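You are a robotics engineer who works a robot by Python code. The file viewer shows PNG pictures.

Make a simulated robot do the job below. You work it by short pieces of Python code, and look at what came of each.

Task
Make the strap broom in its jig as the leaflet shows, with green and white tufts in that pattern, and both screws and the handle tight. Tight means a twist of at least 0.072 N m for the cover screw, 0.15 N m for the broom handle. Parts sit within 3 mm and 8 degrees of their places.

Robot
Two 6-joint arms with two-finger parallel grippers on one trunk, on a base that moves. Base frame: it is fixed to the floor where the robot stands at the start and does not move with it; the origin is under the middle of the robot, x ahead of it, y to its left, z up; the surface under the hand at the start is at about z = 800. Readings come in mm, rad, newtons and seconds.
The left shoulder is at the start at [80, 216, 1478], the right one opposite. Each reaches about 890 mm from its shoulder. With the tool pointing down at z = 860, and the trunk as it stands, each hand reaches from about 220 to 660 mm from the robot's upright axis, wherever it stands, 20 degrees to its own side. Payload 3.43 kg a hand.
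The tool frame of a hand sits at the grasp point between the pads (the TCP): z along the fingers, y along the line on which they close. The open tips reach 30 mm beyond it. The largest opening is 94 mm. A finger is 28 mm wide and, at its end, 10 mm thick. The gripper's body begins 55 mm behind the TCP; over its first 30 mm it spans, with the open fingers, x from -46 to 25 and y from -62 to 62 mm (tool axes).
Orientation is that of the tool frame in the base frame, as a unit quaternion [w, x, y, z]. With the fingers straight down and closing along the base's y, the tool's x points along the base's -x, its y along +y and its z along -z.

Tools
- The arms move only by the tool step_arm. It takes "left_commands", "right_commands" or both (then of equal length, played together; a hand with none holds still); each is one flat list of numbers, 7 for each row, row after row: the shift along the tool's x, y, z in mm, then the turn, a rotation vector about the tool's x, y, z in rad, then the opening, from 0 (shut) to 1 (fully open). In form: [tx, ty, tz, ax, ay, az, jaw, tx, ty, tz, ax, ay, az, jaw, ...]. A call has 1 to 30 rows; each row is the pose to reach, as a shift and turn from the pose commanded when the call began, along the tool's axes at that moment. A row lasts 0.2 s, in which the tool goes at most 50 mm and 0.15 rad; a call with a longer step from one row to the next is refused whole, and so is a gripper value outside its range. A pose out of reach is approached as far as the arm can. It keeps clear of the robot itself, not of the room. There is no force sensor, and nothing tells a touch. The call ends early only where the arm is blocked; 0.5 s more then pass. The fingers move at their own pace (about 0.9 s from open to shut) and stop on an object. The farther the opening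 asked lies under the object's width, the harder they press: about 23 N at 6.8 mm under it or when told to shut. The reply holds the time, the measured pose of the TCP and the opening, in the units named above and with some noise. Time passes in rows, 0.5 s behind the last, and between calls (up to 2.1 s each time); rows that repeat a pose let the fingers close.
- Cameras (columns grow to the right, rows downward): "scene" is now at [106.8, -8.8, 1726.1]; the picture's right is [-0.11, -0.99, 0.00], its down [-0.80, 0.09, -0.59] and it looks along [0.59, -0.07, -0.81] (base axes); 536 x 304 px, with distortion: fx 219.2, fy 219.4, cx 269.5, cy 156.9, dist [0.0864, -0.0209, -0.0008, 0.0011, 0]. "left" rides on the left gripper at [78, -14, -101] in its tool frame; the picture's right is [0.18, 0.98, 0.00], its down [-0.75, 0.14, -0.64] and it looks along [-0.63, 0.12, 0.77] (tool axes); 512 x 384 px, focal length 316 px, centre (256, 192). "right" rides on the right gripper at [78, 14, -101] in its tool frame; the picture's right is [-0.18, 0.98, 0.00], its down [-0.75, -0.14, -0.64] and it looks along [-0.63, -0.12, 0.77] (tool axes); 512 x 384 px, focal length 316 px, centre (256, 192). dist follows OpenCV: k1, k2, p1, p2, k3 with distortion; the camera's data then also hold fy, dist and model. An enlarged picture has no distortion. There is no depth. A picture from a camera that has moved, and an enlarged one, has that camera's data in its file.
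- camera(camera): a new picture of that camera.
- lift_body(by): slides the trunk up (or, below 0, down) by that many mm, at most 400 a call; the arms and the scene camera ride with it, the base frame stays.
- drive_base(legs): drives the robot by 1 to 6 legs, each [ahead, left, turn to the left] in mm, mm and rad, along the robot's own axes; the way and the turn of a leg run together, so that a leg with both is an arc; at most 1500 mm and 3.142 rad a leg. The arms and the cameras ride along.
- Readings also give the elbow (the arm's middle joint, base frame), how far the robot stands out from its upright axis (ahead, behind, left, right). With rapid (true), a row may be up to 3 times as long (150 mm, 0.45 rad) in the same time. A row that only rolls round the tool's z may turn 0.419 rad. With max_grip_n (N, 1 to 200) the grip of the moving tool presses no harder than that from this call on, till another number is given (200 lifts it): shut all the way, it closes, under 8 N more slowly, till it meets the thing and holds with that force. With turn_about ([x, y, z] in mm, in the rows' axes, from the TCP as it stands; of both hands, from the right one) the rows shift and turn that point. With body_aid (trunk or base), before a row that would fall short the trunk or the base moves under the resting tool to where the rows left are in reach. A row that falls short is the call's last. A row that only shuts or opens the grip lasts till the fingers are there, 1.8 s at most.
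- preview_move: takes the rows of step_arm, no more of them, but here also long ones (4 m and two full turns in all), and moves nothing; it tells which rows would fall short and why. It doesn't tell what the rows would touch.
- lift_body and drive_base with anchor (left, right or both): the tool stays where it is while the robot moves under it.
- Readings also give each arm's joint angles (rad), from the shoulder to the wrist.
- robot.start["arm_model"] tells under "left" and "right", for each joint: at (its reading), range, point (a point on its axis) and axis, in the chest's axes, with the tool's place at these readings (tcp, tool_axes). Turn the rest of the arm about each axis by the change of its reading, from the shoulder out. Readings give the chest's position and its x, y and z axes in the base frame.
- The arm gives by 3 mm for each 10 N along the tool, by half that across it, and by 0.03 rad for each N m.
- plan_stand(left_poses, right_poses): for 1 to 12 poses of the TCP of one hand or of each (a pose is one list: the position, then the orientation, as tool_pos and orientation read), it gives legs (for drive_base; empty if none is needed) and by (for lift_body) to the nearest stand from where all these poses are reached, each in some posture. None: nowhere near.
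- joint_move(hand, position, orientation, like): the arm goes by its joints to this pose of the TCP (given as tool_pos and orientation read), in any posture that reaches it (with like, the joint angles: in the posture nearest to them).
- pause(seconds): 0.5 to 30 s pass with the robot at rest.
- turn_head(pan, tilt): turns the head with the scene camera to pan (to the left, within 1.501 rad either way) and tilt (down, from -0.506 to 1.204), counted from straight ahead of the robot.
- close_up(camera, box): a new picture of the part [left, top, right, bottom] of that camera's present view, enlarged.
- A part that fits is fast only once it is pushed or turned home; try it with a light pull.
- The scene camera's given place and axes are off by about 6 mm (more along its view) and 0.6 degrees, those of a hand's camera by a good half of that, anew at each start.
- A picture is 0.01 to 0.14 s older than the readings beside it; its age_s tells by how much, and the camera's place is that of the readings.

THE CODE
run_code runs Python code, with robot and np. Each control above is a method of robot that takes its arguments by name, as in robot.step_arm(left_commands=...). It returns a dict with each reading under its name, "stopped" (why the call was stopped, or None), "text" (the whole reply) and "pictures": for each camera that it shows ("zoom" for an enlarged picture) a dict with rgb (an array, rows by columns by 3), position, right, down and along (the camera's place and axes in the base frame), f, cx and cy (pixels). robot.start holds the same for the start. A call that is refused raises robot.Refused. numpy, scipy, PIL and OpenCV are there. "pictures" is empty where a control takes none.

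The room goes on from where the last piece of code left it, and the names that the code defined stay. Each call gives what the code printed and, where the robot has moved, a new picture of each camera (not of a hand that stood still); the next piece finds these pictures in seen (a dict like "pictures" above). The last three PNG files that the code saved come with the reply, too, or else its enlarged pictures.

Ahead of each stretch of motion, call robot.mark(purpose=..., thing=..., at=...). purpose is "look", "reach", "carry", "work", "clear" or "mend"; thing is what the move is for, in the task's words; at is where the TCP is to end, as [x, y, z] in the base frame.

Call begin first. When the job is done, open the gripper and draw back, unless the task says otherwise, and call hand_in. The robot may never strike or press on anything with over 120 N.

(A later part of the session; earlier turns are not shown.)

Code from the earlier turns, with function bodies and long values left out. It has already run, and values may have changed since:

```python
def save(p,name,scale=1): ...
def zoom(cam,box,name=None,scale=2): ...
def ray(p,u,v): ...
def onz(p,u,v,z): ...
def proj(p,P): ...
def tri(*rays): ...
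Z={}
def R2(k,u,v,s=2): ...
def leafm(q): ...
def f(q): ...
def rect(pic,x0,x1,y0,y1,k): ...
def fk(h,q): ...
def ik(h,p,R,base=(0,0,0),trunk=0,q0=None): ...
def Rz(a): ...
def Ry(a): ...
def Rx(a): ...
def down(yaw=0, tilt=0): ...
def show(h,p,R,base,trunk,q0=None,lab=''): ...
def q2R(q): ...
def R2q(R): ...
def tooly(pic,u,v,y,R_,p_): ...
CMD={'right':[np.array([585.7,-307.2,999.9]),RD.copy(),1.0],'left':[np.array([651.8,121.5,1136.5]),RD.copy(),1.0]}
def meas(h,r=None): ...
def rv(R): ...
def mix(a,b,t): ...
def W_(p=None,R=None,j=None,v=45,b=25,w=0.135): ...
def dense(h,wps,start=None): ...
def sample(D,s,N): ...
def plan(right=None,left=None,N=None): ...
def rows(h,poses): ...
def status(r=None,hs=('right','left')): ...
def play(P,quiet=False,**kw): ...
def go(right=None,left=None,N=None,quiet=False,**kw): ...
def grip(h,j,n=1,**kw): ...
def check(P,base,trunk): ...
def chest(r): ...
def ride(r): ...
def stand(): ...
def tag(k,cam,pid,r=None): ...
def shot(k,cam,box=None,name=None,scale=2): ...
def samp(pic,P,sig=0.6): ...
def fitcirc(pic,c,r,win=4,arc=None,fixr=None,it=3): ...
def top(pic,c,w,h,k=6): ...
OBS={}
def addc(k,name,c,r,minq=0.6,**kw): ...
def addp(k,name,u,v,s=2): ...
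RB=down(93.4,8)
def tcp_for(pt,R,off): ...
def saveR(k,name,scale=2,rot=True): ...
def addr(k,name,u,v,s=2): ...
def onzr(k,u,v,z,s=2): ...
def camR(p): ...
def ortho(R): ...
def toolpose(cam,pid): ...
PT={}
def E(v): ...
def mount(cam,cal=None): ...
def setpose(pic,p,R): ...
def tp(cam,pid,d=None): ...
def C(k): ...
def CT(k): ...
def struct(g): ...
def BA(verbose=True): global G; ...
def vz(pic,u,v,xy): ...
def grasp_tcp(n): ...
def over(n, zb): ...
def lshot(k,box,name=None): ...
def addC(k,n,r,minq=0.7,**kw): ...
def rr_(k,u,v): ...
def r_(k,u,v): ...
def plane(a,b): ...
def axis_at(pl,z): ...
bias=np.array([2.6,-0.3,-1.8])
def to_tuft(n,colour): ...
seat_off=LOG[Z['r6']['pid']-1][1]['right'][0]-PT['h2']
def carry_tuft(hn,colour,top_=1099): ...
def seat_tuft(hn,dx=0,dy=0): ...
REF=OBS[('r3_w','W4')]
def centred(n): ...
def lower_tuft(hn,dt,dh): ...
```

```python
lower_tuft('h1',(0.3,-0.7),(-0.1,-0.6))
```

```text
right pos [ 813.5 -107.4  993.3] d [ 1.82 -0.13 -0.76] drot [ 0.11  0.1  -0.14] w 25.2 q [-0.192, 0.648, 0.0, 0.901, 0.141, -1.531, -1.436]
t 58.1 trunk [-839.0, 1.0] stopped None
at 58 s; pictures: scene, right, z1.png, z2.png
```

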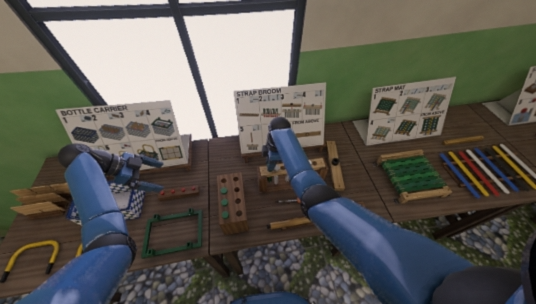

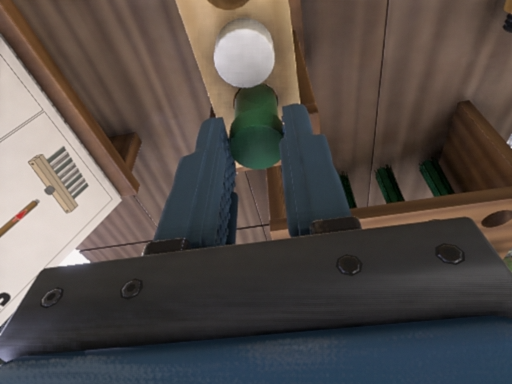

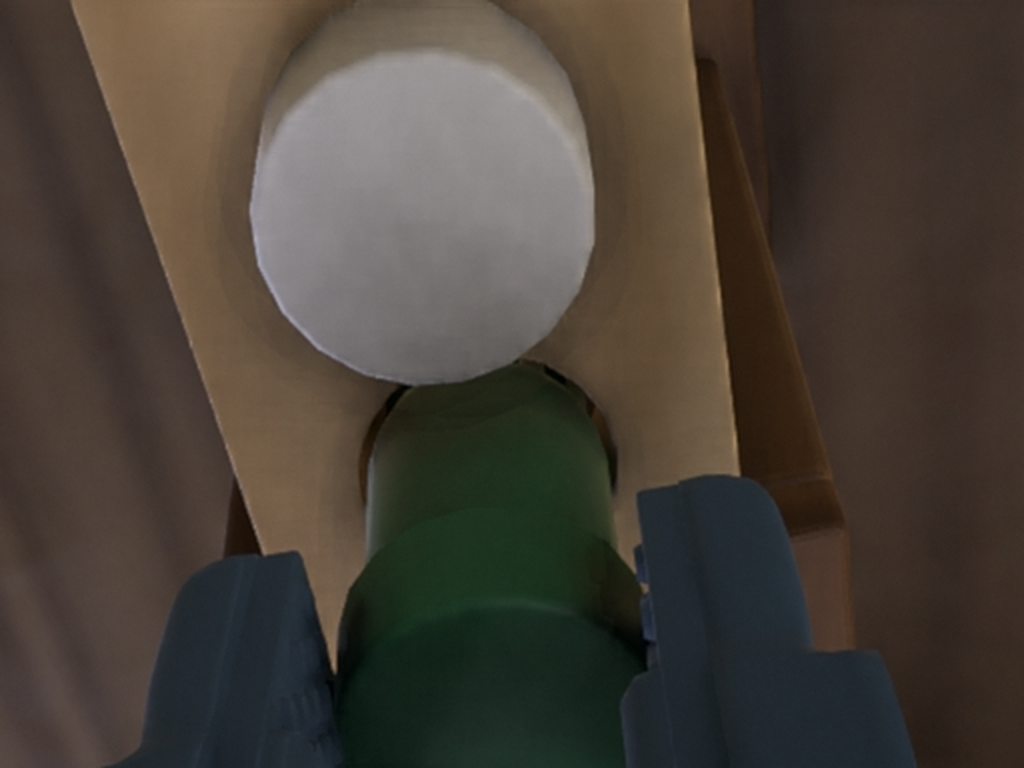

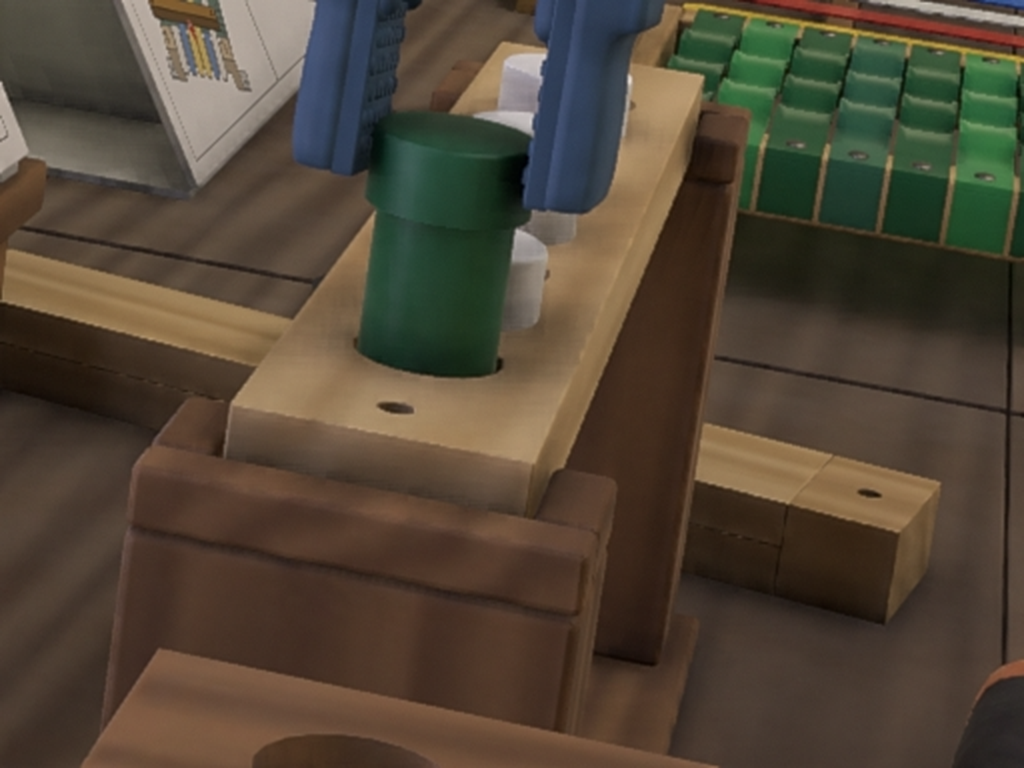

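```python
seat_tuft('h1',0.0,0.0)
to_tuft('G3','green')
if centred('G3'): carry_tuft('h3','green')
```

```text
right pos [ 811.8 -107.4  969.6] d [ 0.12 -0.13  1.84] drot [ 0.28 -0.04 -0.32] w 25.2 q [-0.192, 0.665, 0.0, 0.787, 0.143, -1.435, -1.452]
t 59.2 trunk [-839.0, 1.0] stopped None
right 12 rows; worst margin 0.44 j5 at [ 796.84  -72.85 1005.72] err 0.0 max dq 0.19 end q [-0.62  0.59  0.    0.9   0.01 -1.35 -0.07]
right pos [727.8  93.5 962.4] d [ 2.64  0.07 -1.35] drot [0.1  0.1  0.11] w 40.2 q [-0.623, 0.595, 0.0, 0.897, 0.009, -1.354, -0.075]
t 62.7 trunk [-839.0, 1.0] stopped None
rg_G3 G3 off [0.48 0.01] r 13.04 q 0.97 
head top in tool [-1.1  -0.22 23.31] r 13.040557517241387
head px off [-0.64 -7.63]
width 24.9
right 13 rows; worst margin 0.10 j5 at [ 813.09 -156.35 1110.75] err 0.0 max dq 0.19 end q [-0.09  0.64  0.    1.26  0.15 -1.89 -1.49]
right pos [ 818.  -165.4 1104.2] d [ 2.02 -0.84 -0.8 ] drot [-0.13  0.16  0.02] w 24.8 q [-0.089, 0.651, 0.0, 1.246, 0.148, -1.892, -1.492]
t 66.5 trunk [-839.0, 1.0] stopped None
hole px [459.27 172.64] q 0.8059701492537313 (first tuft: [459.7  177.42] )
at 67 s; pictures: scene, right, z1.png, z2.png, z3.png
```

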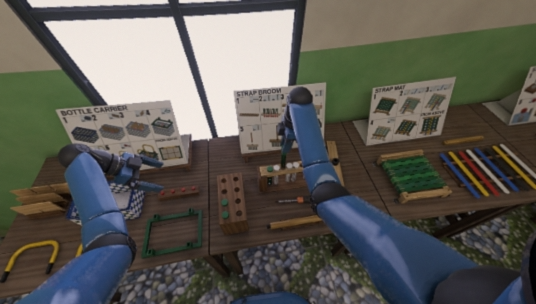

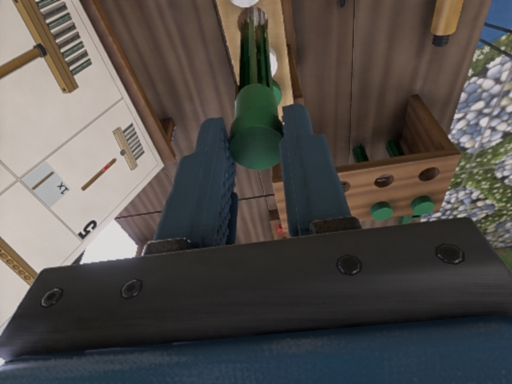

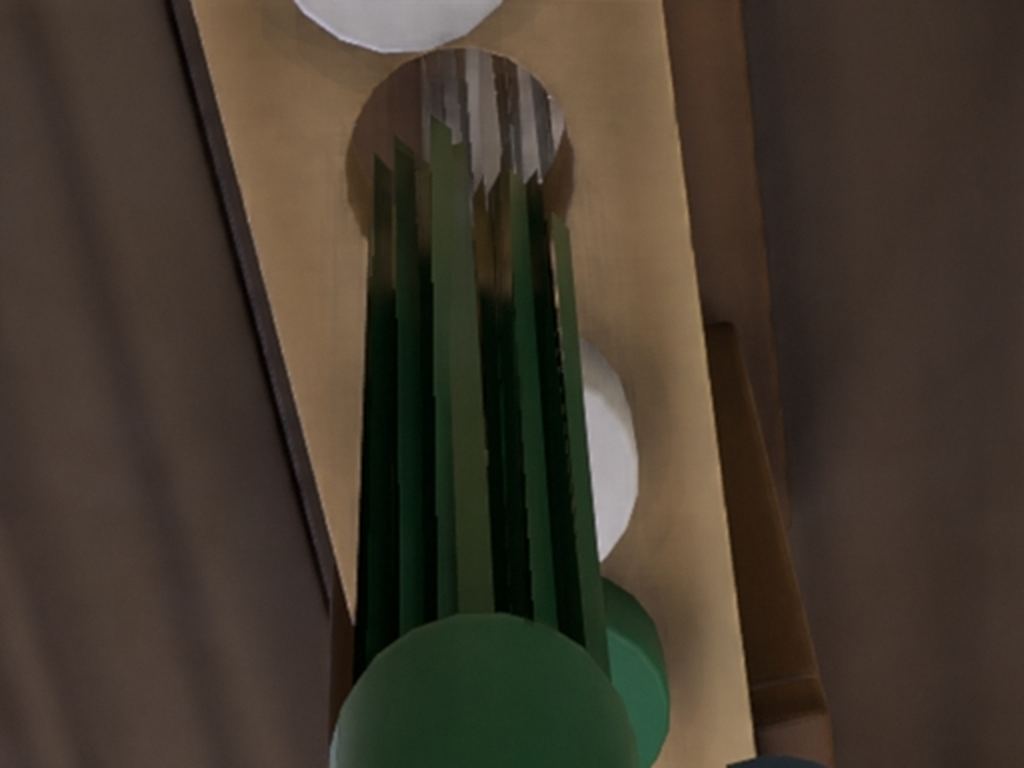

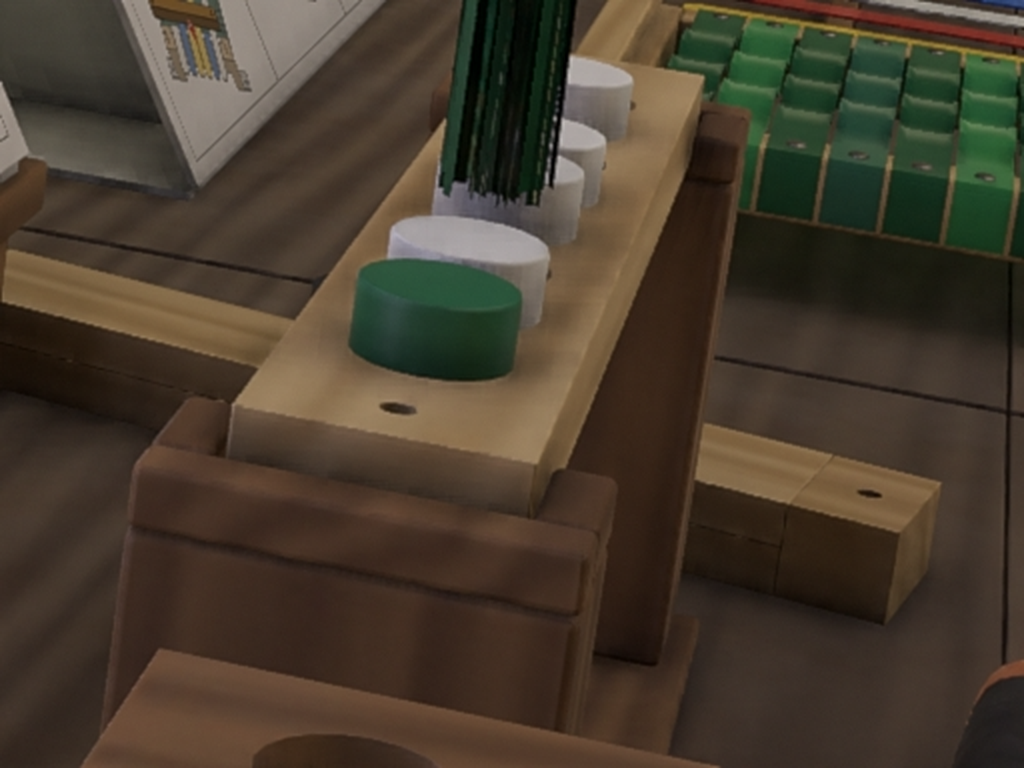

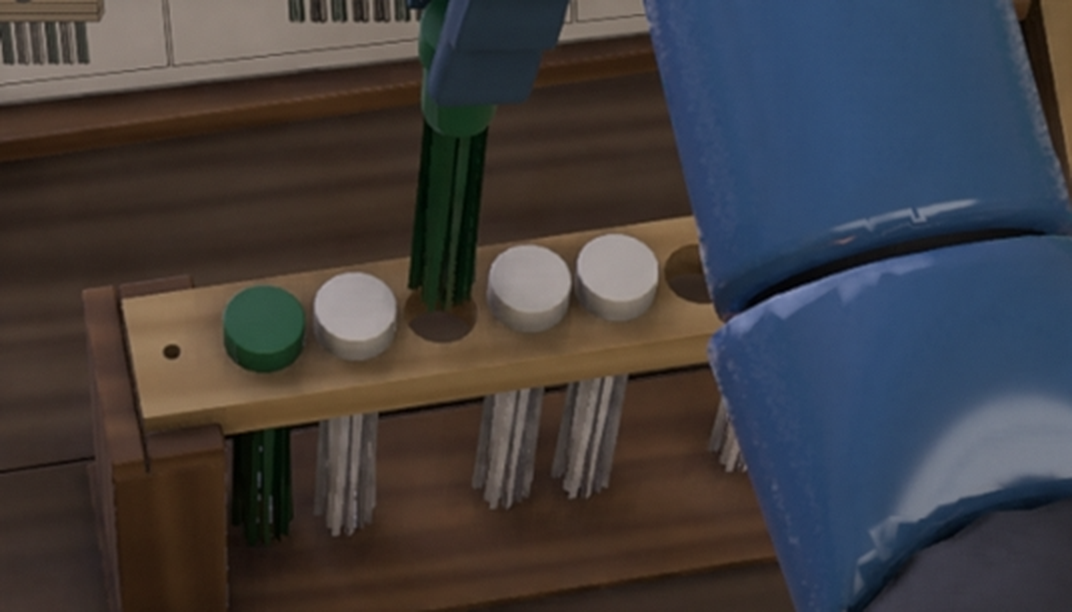

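```python
lower_tuft('h3',(0.9,-0.6),(-0.2,-0.4))
```

```text
right pos [ 816.8 -166.2  993.6] d [ 1.02 -1.24 -0.46] drot [-0.13  0.16  0.02] w 24.8 q [-0.091, 0.632, 0.0, 0.927, 0.14, -1.557, -1.539]
t 68.4 trunk [-839.0, 1.0] stopped None
at 68 s; pictures: scene, right, z1.png, z2.png
```

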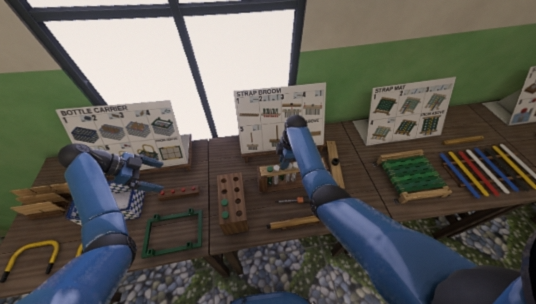

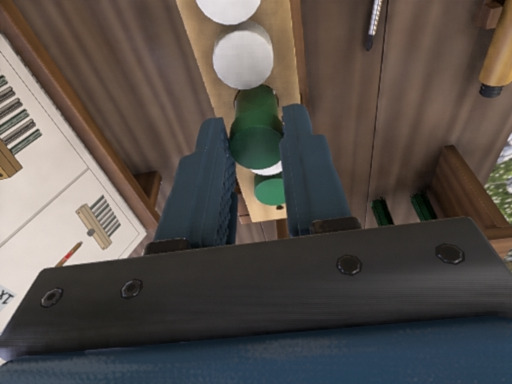

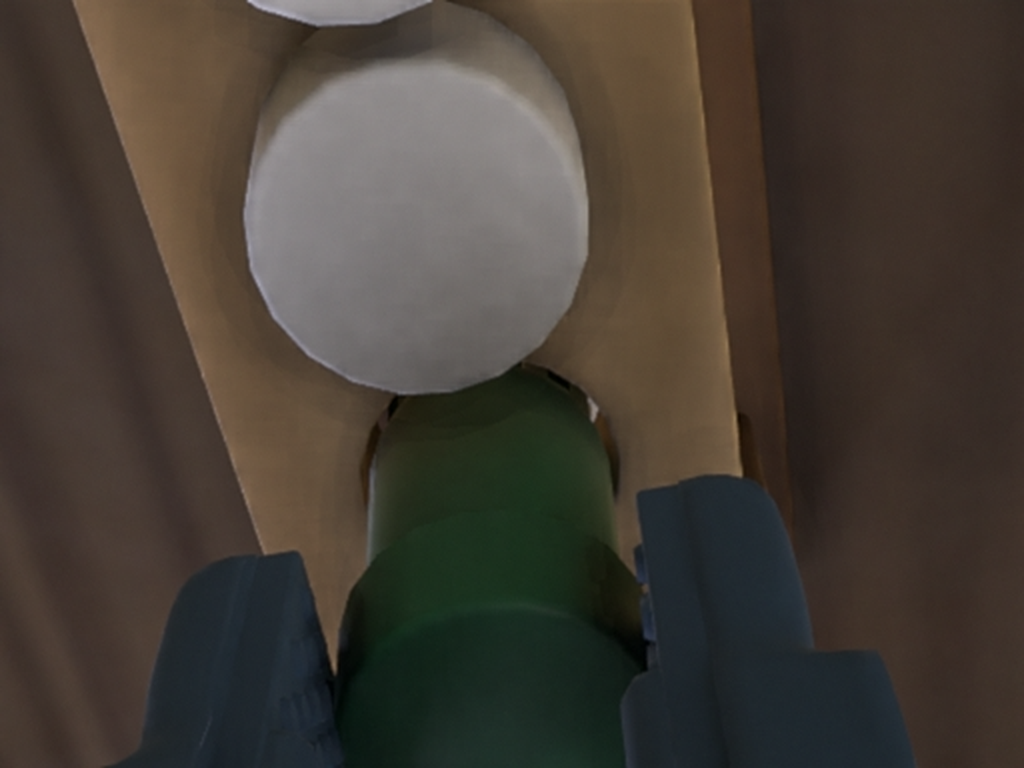

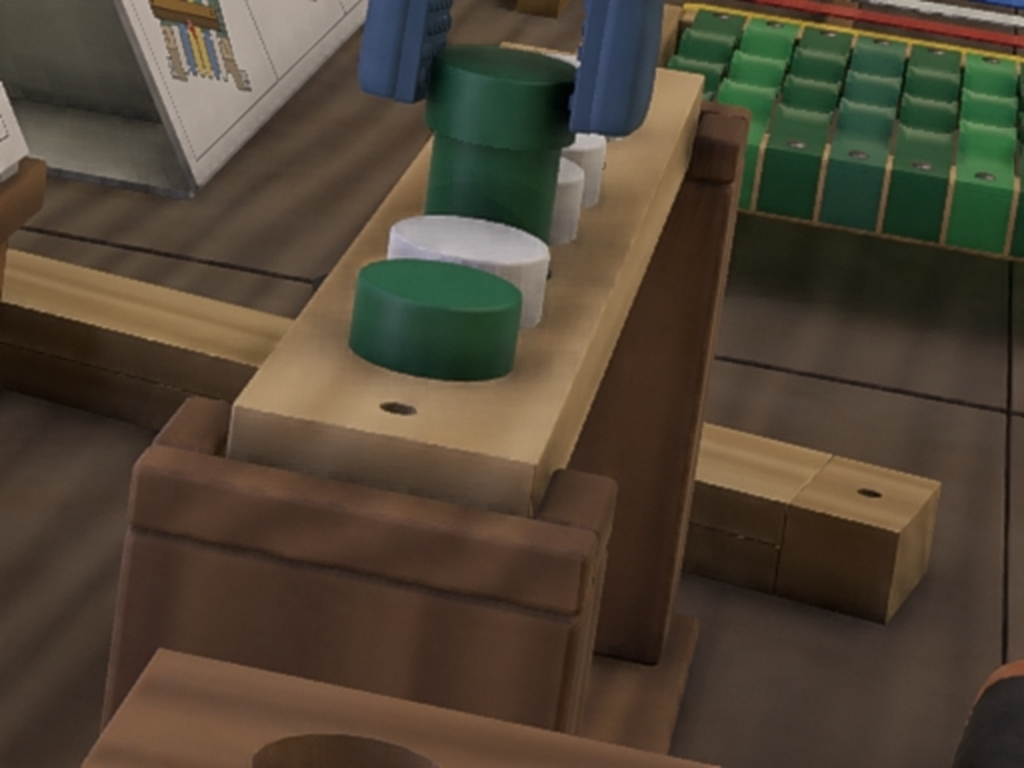

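```python
seat_tuft('h3',0.0,0.0)
seat_off[:2]+=[0.7,0.0]
to_tuft('G2','green')
if centred('G2'): carry_tuft('h6','green')
```

```text
right pos [ 819.1 -165.   968.2] d [ 3.32 -0.04  0.44] drot [-0.13  0.16  0.02] w 24.8 q [-0.091, 0.653, 0.0, 0.813, 0.141, -1.463, -1.553]
t 69.3 trunk [-839.0, 1.0] stopped None
right 12 rows; worst margin 0.37 j5 at [ 772.52  -87.58 1005.69] err 0.0 max dq 0.21 end q [-0.68  0.43  0.    1.17  0.   -1.46 -0.02]
right pos [675.   88.2 962. ] d [ 1.63 -1.55 -1.75] drot [ 0.    0.07 -0.15] w 40.3 q [-0.675, 0.431, 0.0, 1.168, 0.003, -1.457, -0.021]
t 74.0 trunk [-839.0, 1.0] stopped None
rg_G2 G2 off [-0.32 -0.  ] r 13.13 q 1.00 
head top in tool [-1.7   0.12 22.92] r 13.130826089723902
head px off [4.96 0.66]
width 25.2
right 15 rows; worst margin 0.05 j5 at [ 771.93 -135.   1108.27] err 0.0 max dq 0.17 end q [ 0.06  0.66  0.    1.22  0.15 -1.9  -1.64]
right pos [ 825.  -252.1 1103.3] d [ 2.02 -0.71 -1.7 ] drot [ 0.19 -0.    0.17] w 25.1 q [0.066, 0.663, 0.0, 1.216, 0.15, -1.895, -1.651]
t 78.2 trunk [-839.0, 1.0] stopped None
hole px [460.45 177.58] q 0.835820895522388 (first tuft: [459.7  177.42] )
at 78 s; pictures: scene, right, z1.png, z2.png, z3.png
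```

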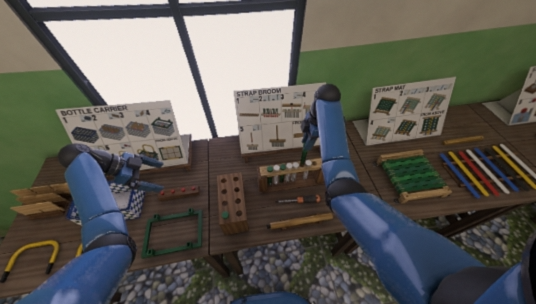

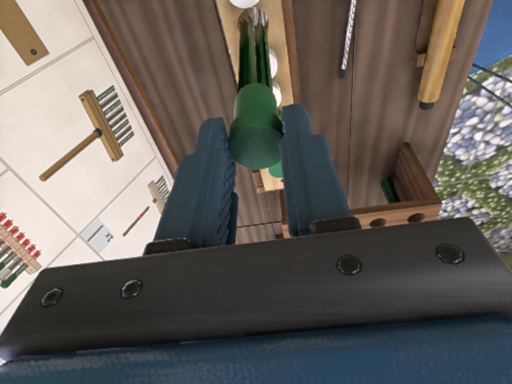

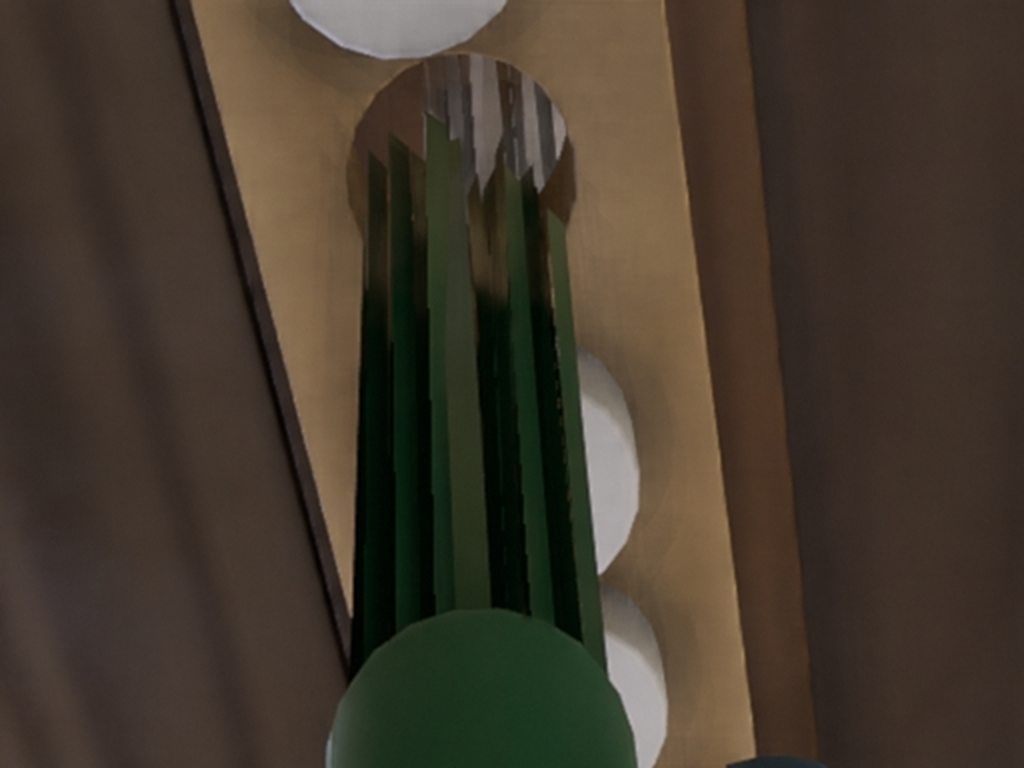

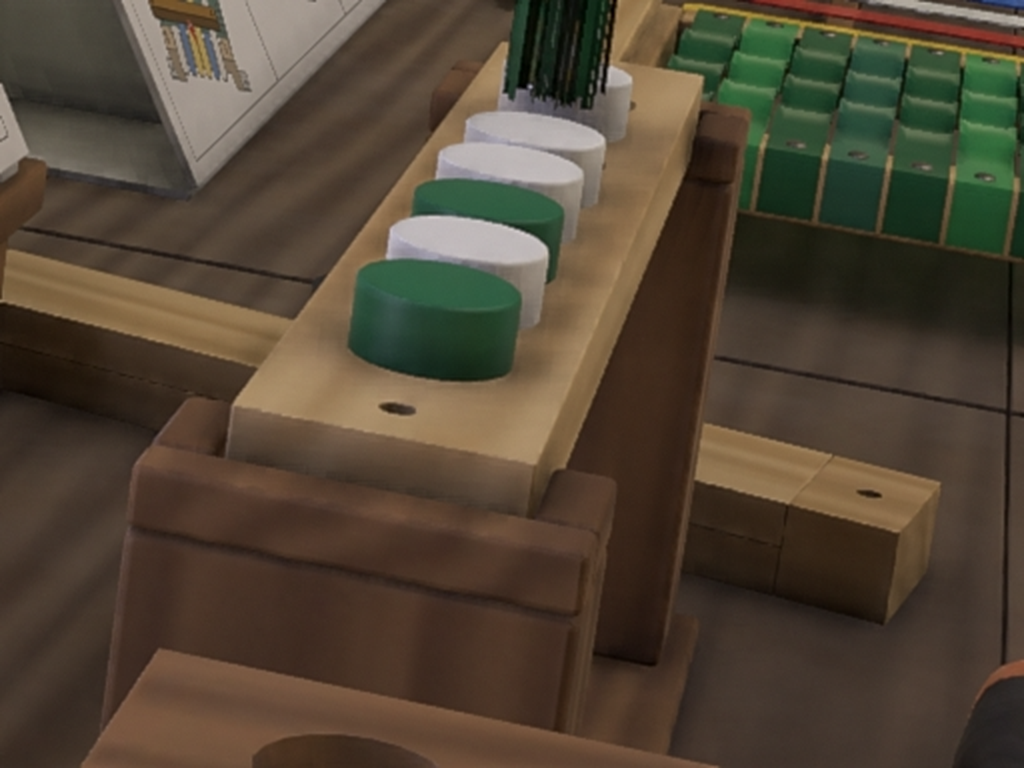

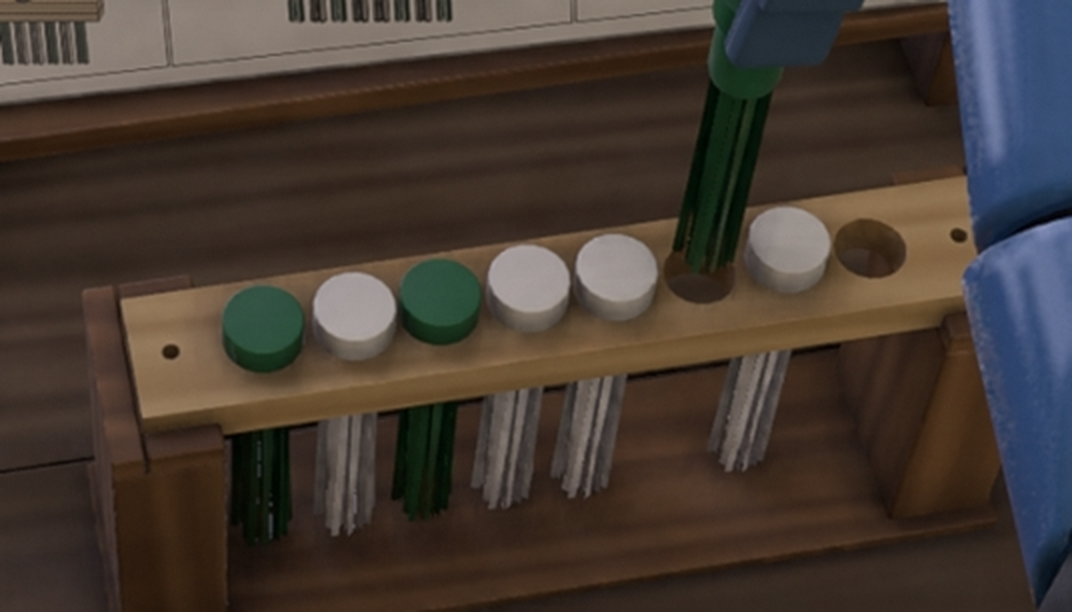

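```python
lower_tuft('h6',(0.3,0.0),(-0.3,0.1))
```

```text
right pos [ 823.3 -253.1  993.9] d [ 0.62 -1.81 -0.16] drot [ 0.12 -0.08  0.09] w 25.1 q [0.066, 0.649, 0.0, 0.895, 0.143, -1.564, -1.698]
t 80.9 trunk [-839.0, 1.0] stopped None
at 81 s; pictures: scene, right, z1.png, z2.png
```

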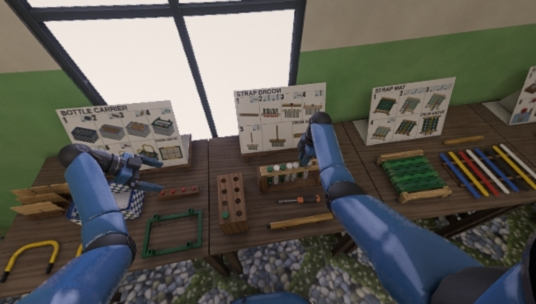

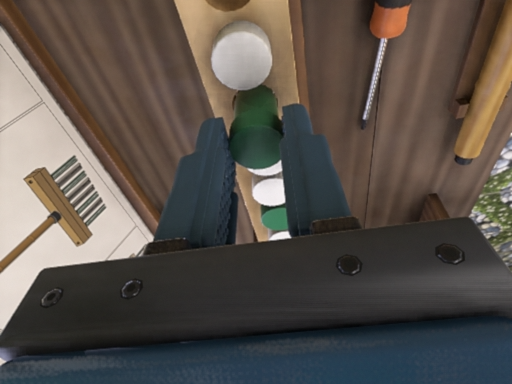

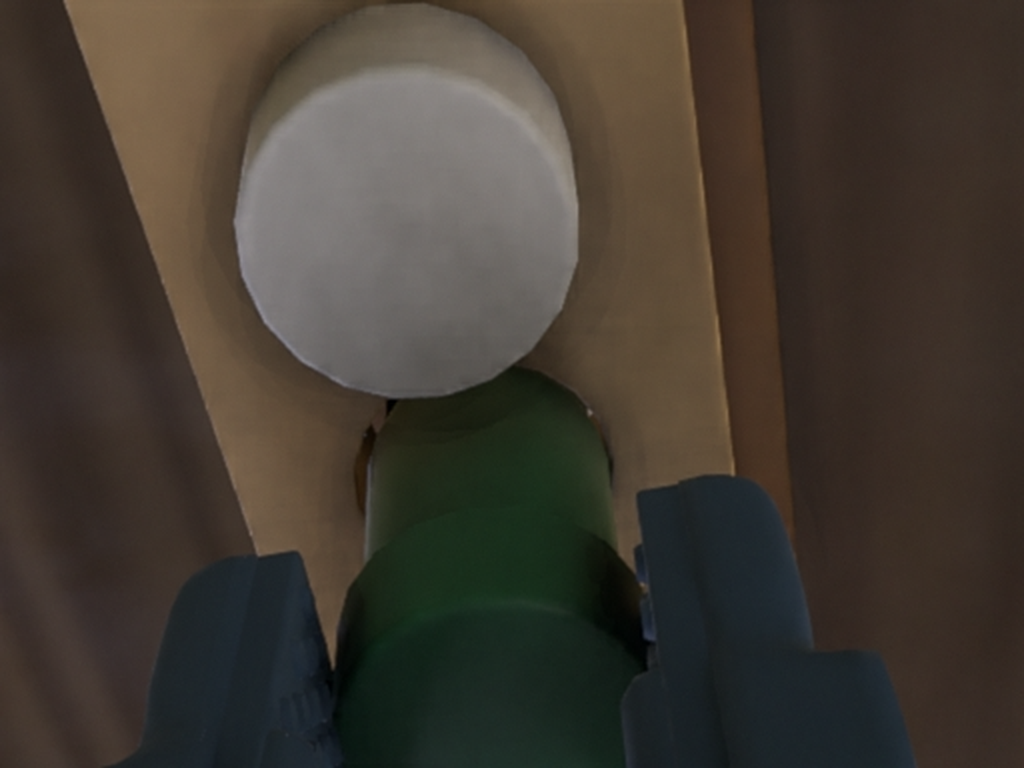

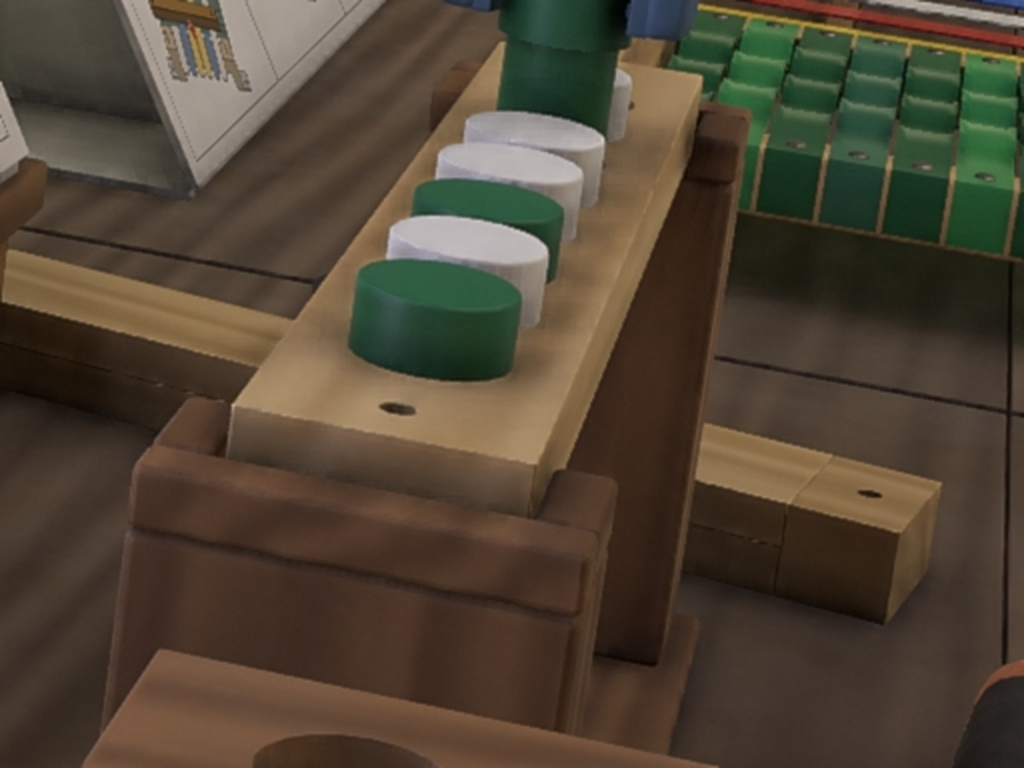

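```python
seat_tuft('h6',0.3,0.3)
seat_off[:2]+=[0.6,0.0]
to_tuft('G1','green')
if centred('G1'):
    hn='h8'
    robot.mark(purpose='reach',thing='green tuft',at=list(CMD['right'][0]+bias))
    r=grip('right',0.17,quiet=True); print('width',r['right_width'])
    p0=CMD['right'][0].copy(); seat=PT[hn]+seat_off
    robot.mark(purpose='carry',thing='green tuft',at=list(seat+bias))
    hv=np.array([seat[0],seat[1],1111.])
    P=plan(right=[W_(p0+[0,0,15],v=18,b=5),W_([p0[0],p0[1],1102],v=38,b=8),W_([755,-110,1107],down(65,8),v=44,b=80),W_(hv,RB,v=44,b=5),W_(hv-[0,0,6],v=20)])
    check(P,*stand()); play(P)
    k='rh_'+hn
    shot(k,'right',[190,0,330,105],'z1.png'); lshot('lh_'+hn,[175,115,265,182],'z2.png'); shot('sh_'+hn,'scene',[255,145,325,190],'z3.png')
    o=fitcirc(C(k),PT[hn],11.8,win=2.5,arc=(175,375),fixr=11.8); print('hole px',proj(C(k),o[0])*2,'q',o[2])
```

```text
right pos [ 824.7 -250.8  968.1] d [1.72 0.19 0.34] drot [ 0.12 -0.08  0.09] w 25.1 q [0.065, 0.679, 0.0, 0.763, 0.143, -1.461, -1.71]
t 81.8 trunk [-839.0, 1.0] stopped None
right 14 rows; worst margin 0.31 j5 at [ 731.57  -98.03 1005.66] err 0.0 max dq 0.20 end q [-0.74  0.3   0.    1.37 -0.01 -1.53  0.05]
right pos [623.   86.5 962.2] d [ 1.43  0.44 -1.55] drot [-0.13  0.02  0.21] w 40.2 q [-0.744, 0.298, 0.0, 1.37, -0.007, -1.529, 0.044]
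t 85.9 trunk [-839.0, 1.0] stopped None
rg_G1 G1 off [0.2  0.59] r 13.04 q 1.00 
head top in tool [-1.   -1.03 23.  ] r 13.043414486088803
head px off [-10.94  -5.04]
width 25.1
right 16 rows; worst margin 0.05 j5 at [ 746.14 -103.76 1106.76] err 0.0 max dq 0.18 end q [ 0.16  0.7   0.    1.16  0.14 -1.89 -1.75]
right pos [ 828.4 -311.  1103.8] d [ 0.63 -1.72 -1.2 ] drot [-0.05 -0.09  0.17] w 25.0 q [0.166, 0.696, 0.0, 1.161, 0.143, -1.881, -1.754]
t 90.3 trunk [-839.0, 1.0] stopped None
hole px [460.93 185.  ] q 0.8805970149253731
at 90 s; pictures: scene, right, z1.png, z2.png, z3.png
```

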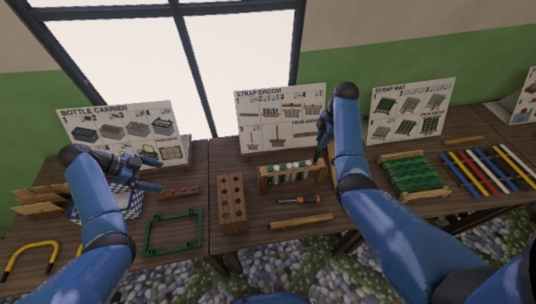

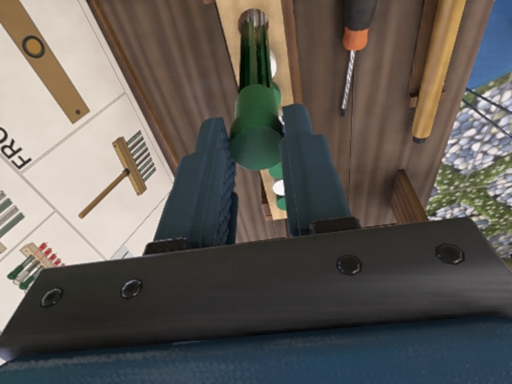

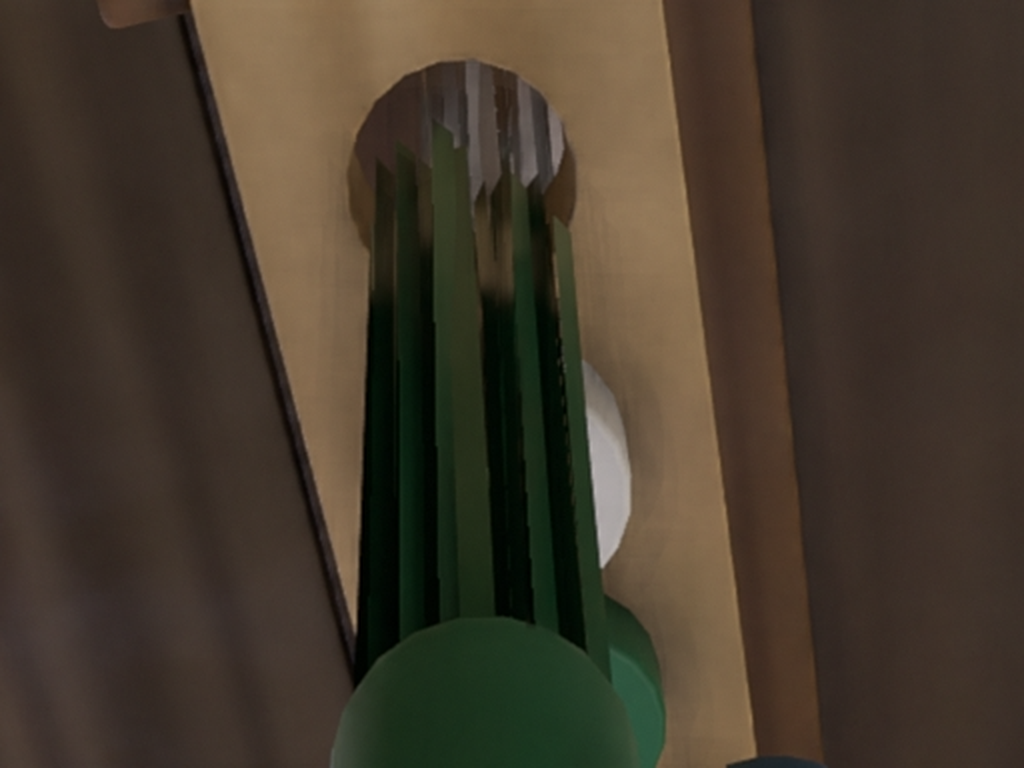

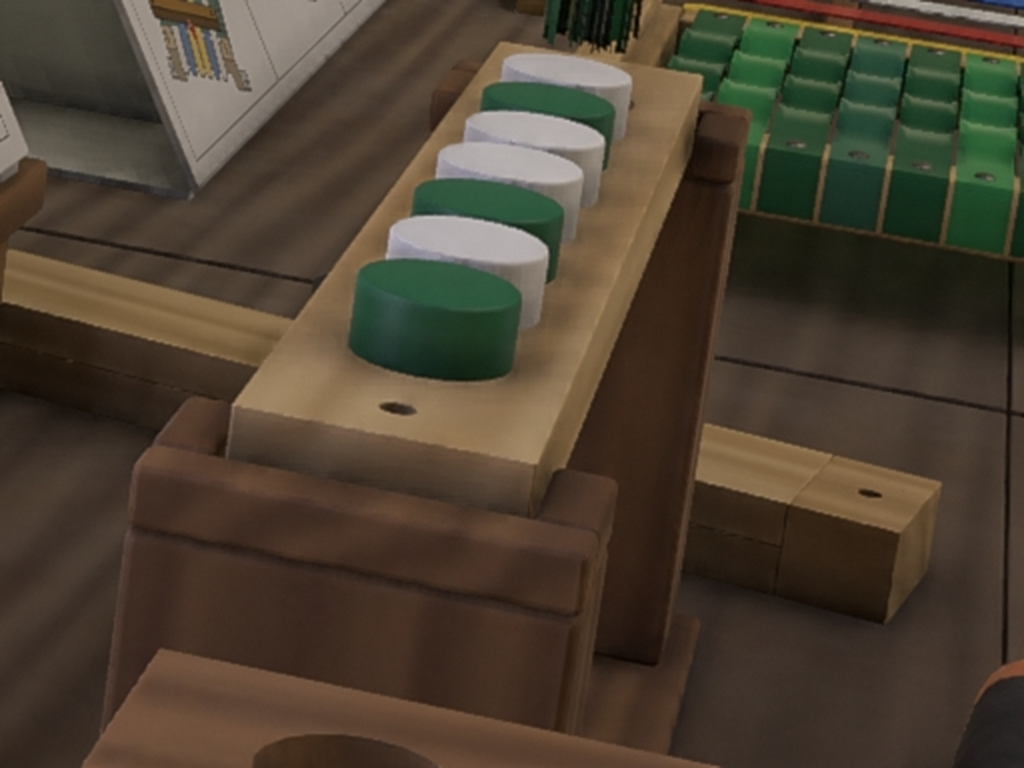

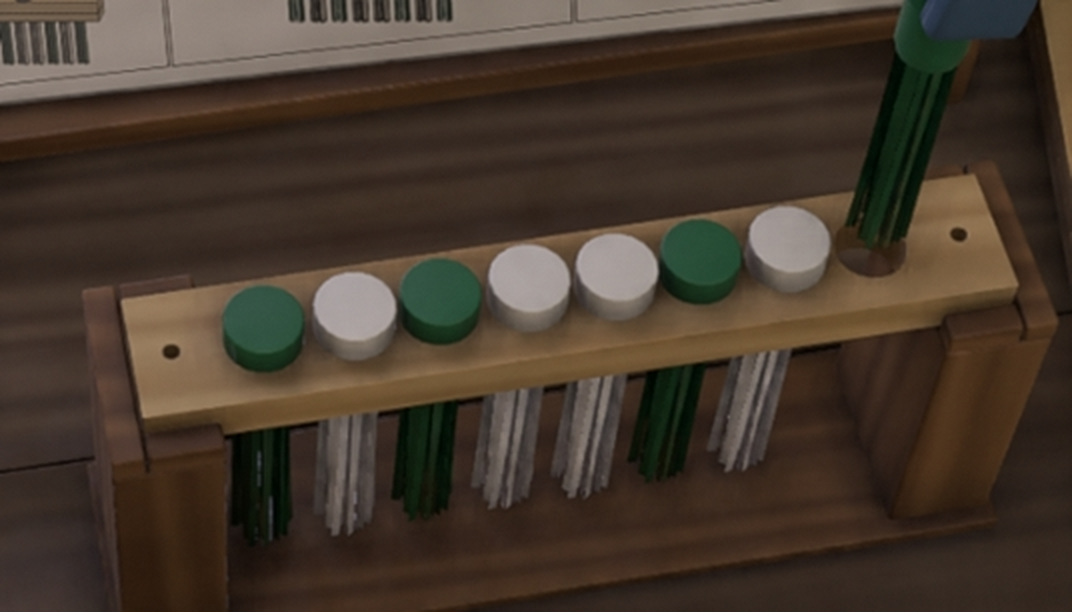

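```python
lower_tuft('h8',(1.0,0.2),(0.0,0.7))
```

```text
right pos [ 829.  -310.   991.6] d [ 1.23 -1.42 -2.46] drot [-0.05 -0.09  0.17] w 25.0 q [0.162, 0.703, 0.0, 0.794, 0.136, -1.527, -1.799]
t 92.2 trunk [-839.0, 1.0] stopped None
at 92 s; pictures: scene, right, z1.png, z2.png
```

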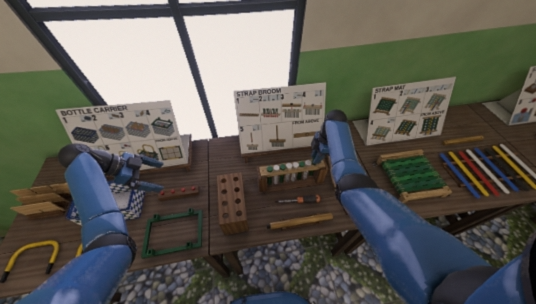

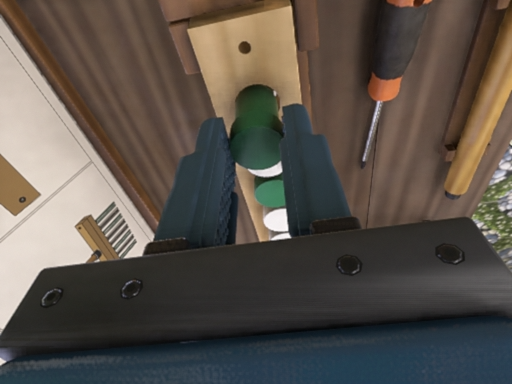

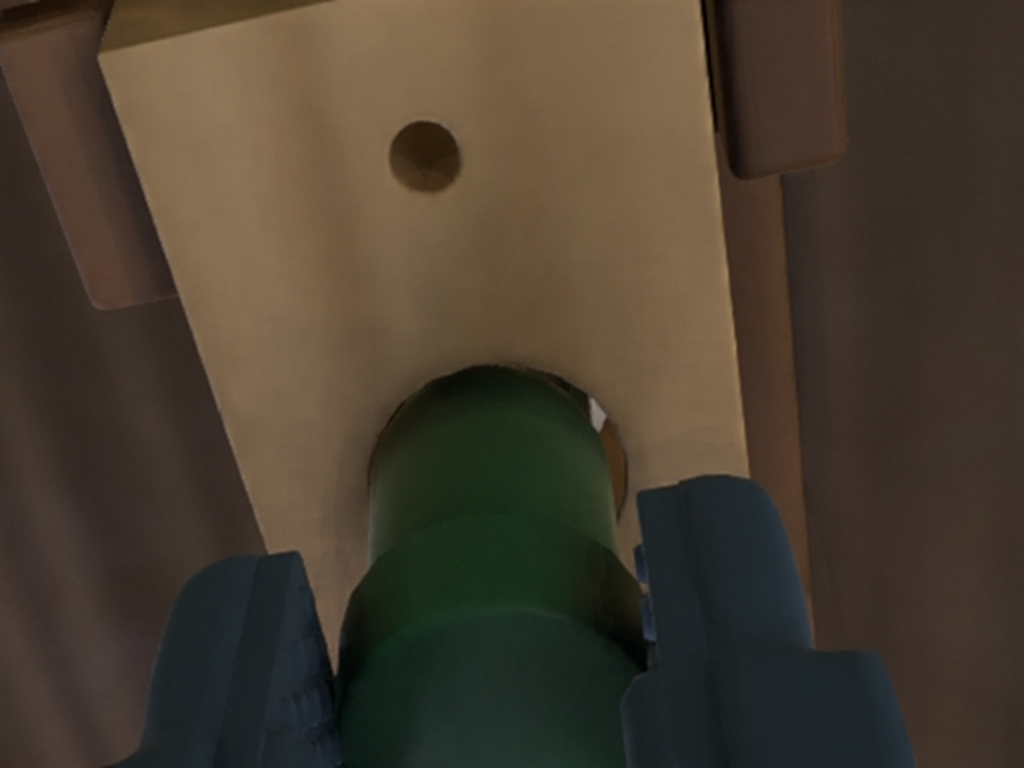

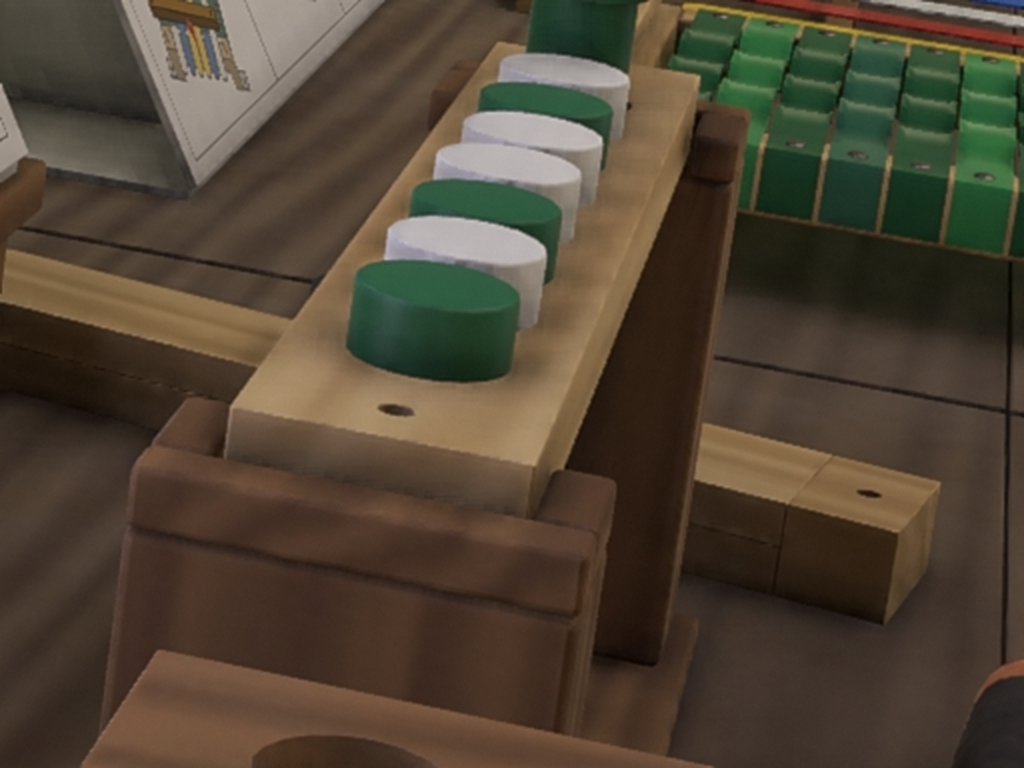

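```python
seat_tuft('h8',-0.8,0.0)
shot('r7','right'); shot('r7_sd','right',[345,155,395,215],'z1.png'); shot('r7_all','right',[330,0,512,240],'z2.png'); shot('r7_bar','right',[160,0,330,128])
save(Z['s2_right'],'z3.png',2)
```

```text
right pos [ 828.9 -309.7  968.1] d [ 1.93 -1.12  0.34] drot [-0.04 -0.24 -0.  ] w 25.0 q [0.164, 0.733, 0.0, 0.663, 0.138, -1.424, -1.813]
t 93.1 trunk [-839.0, 1.0] stopped None
at 93 s; pictures: scene, right, z1.png, z2.png, z3.png
```

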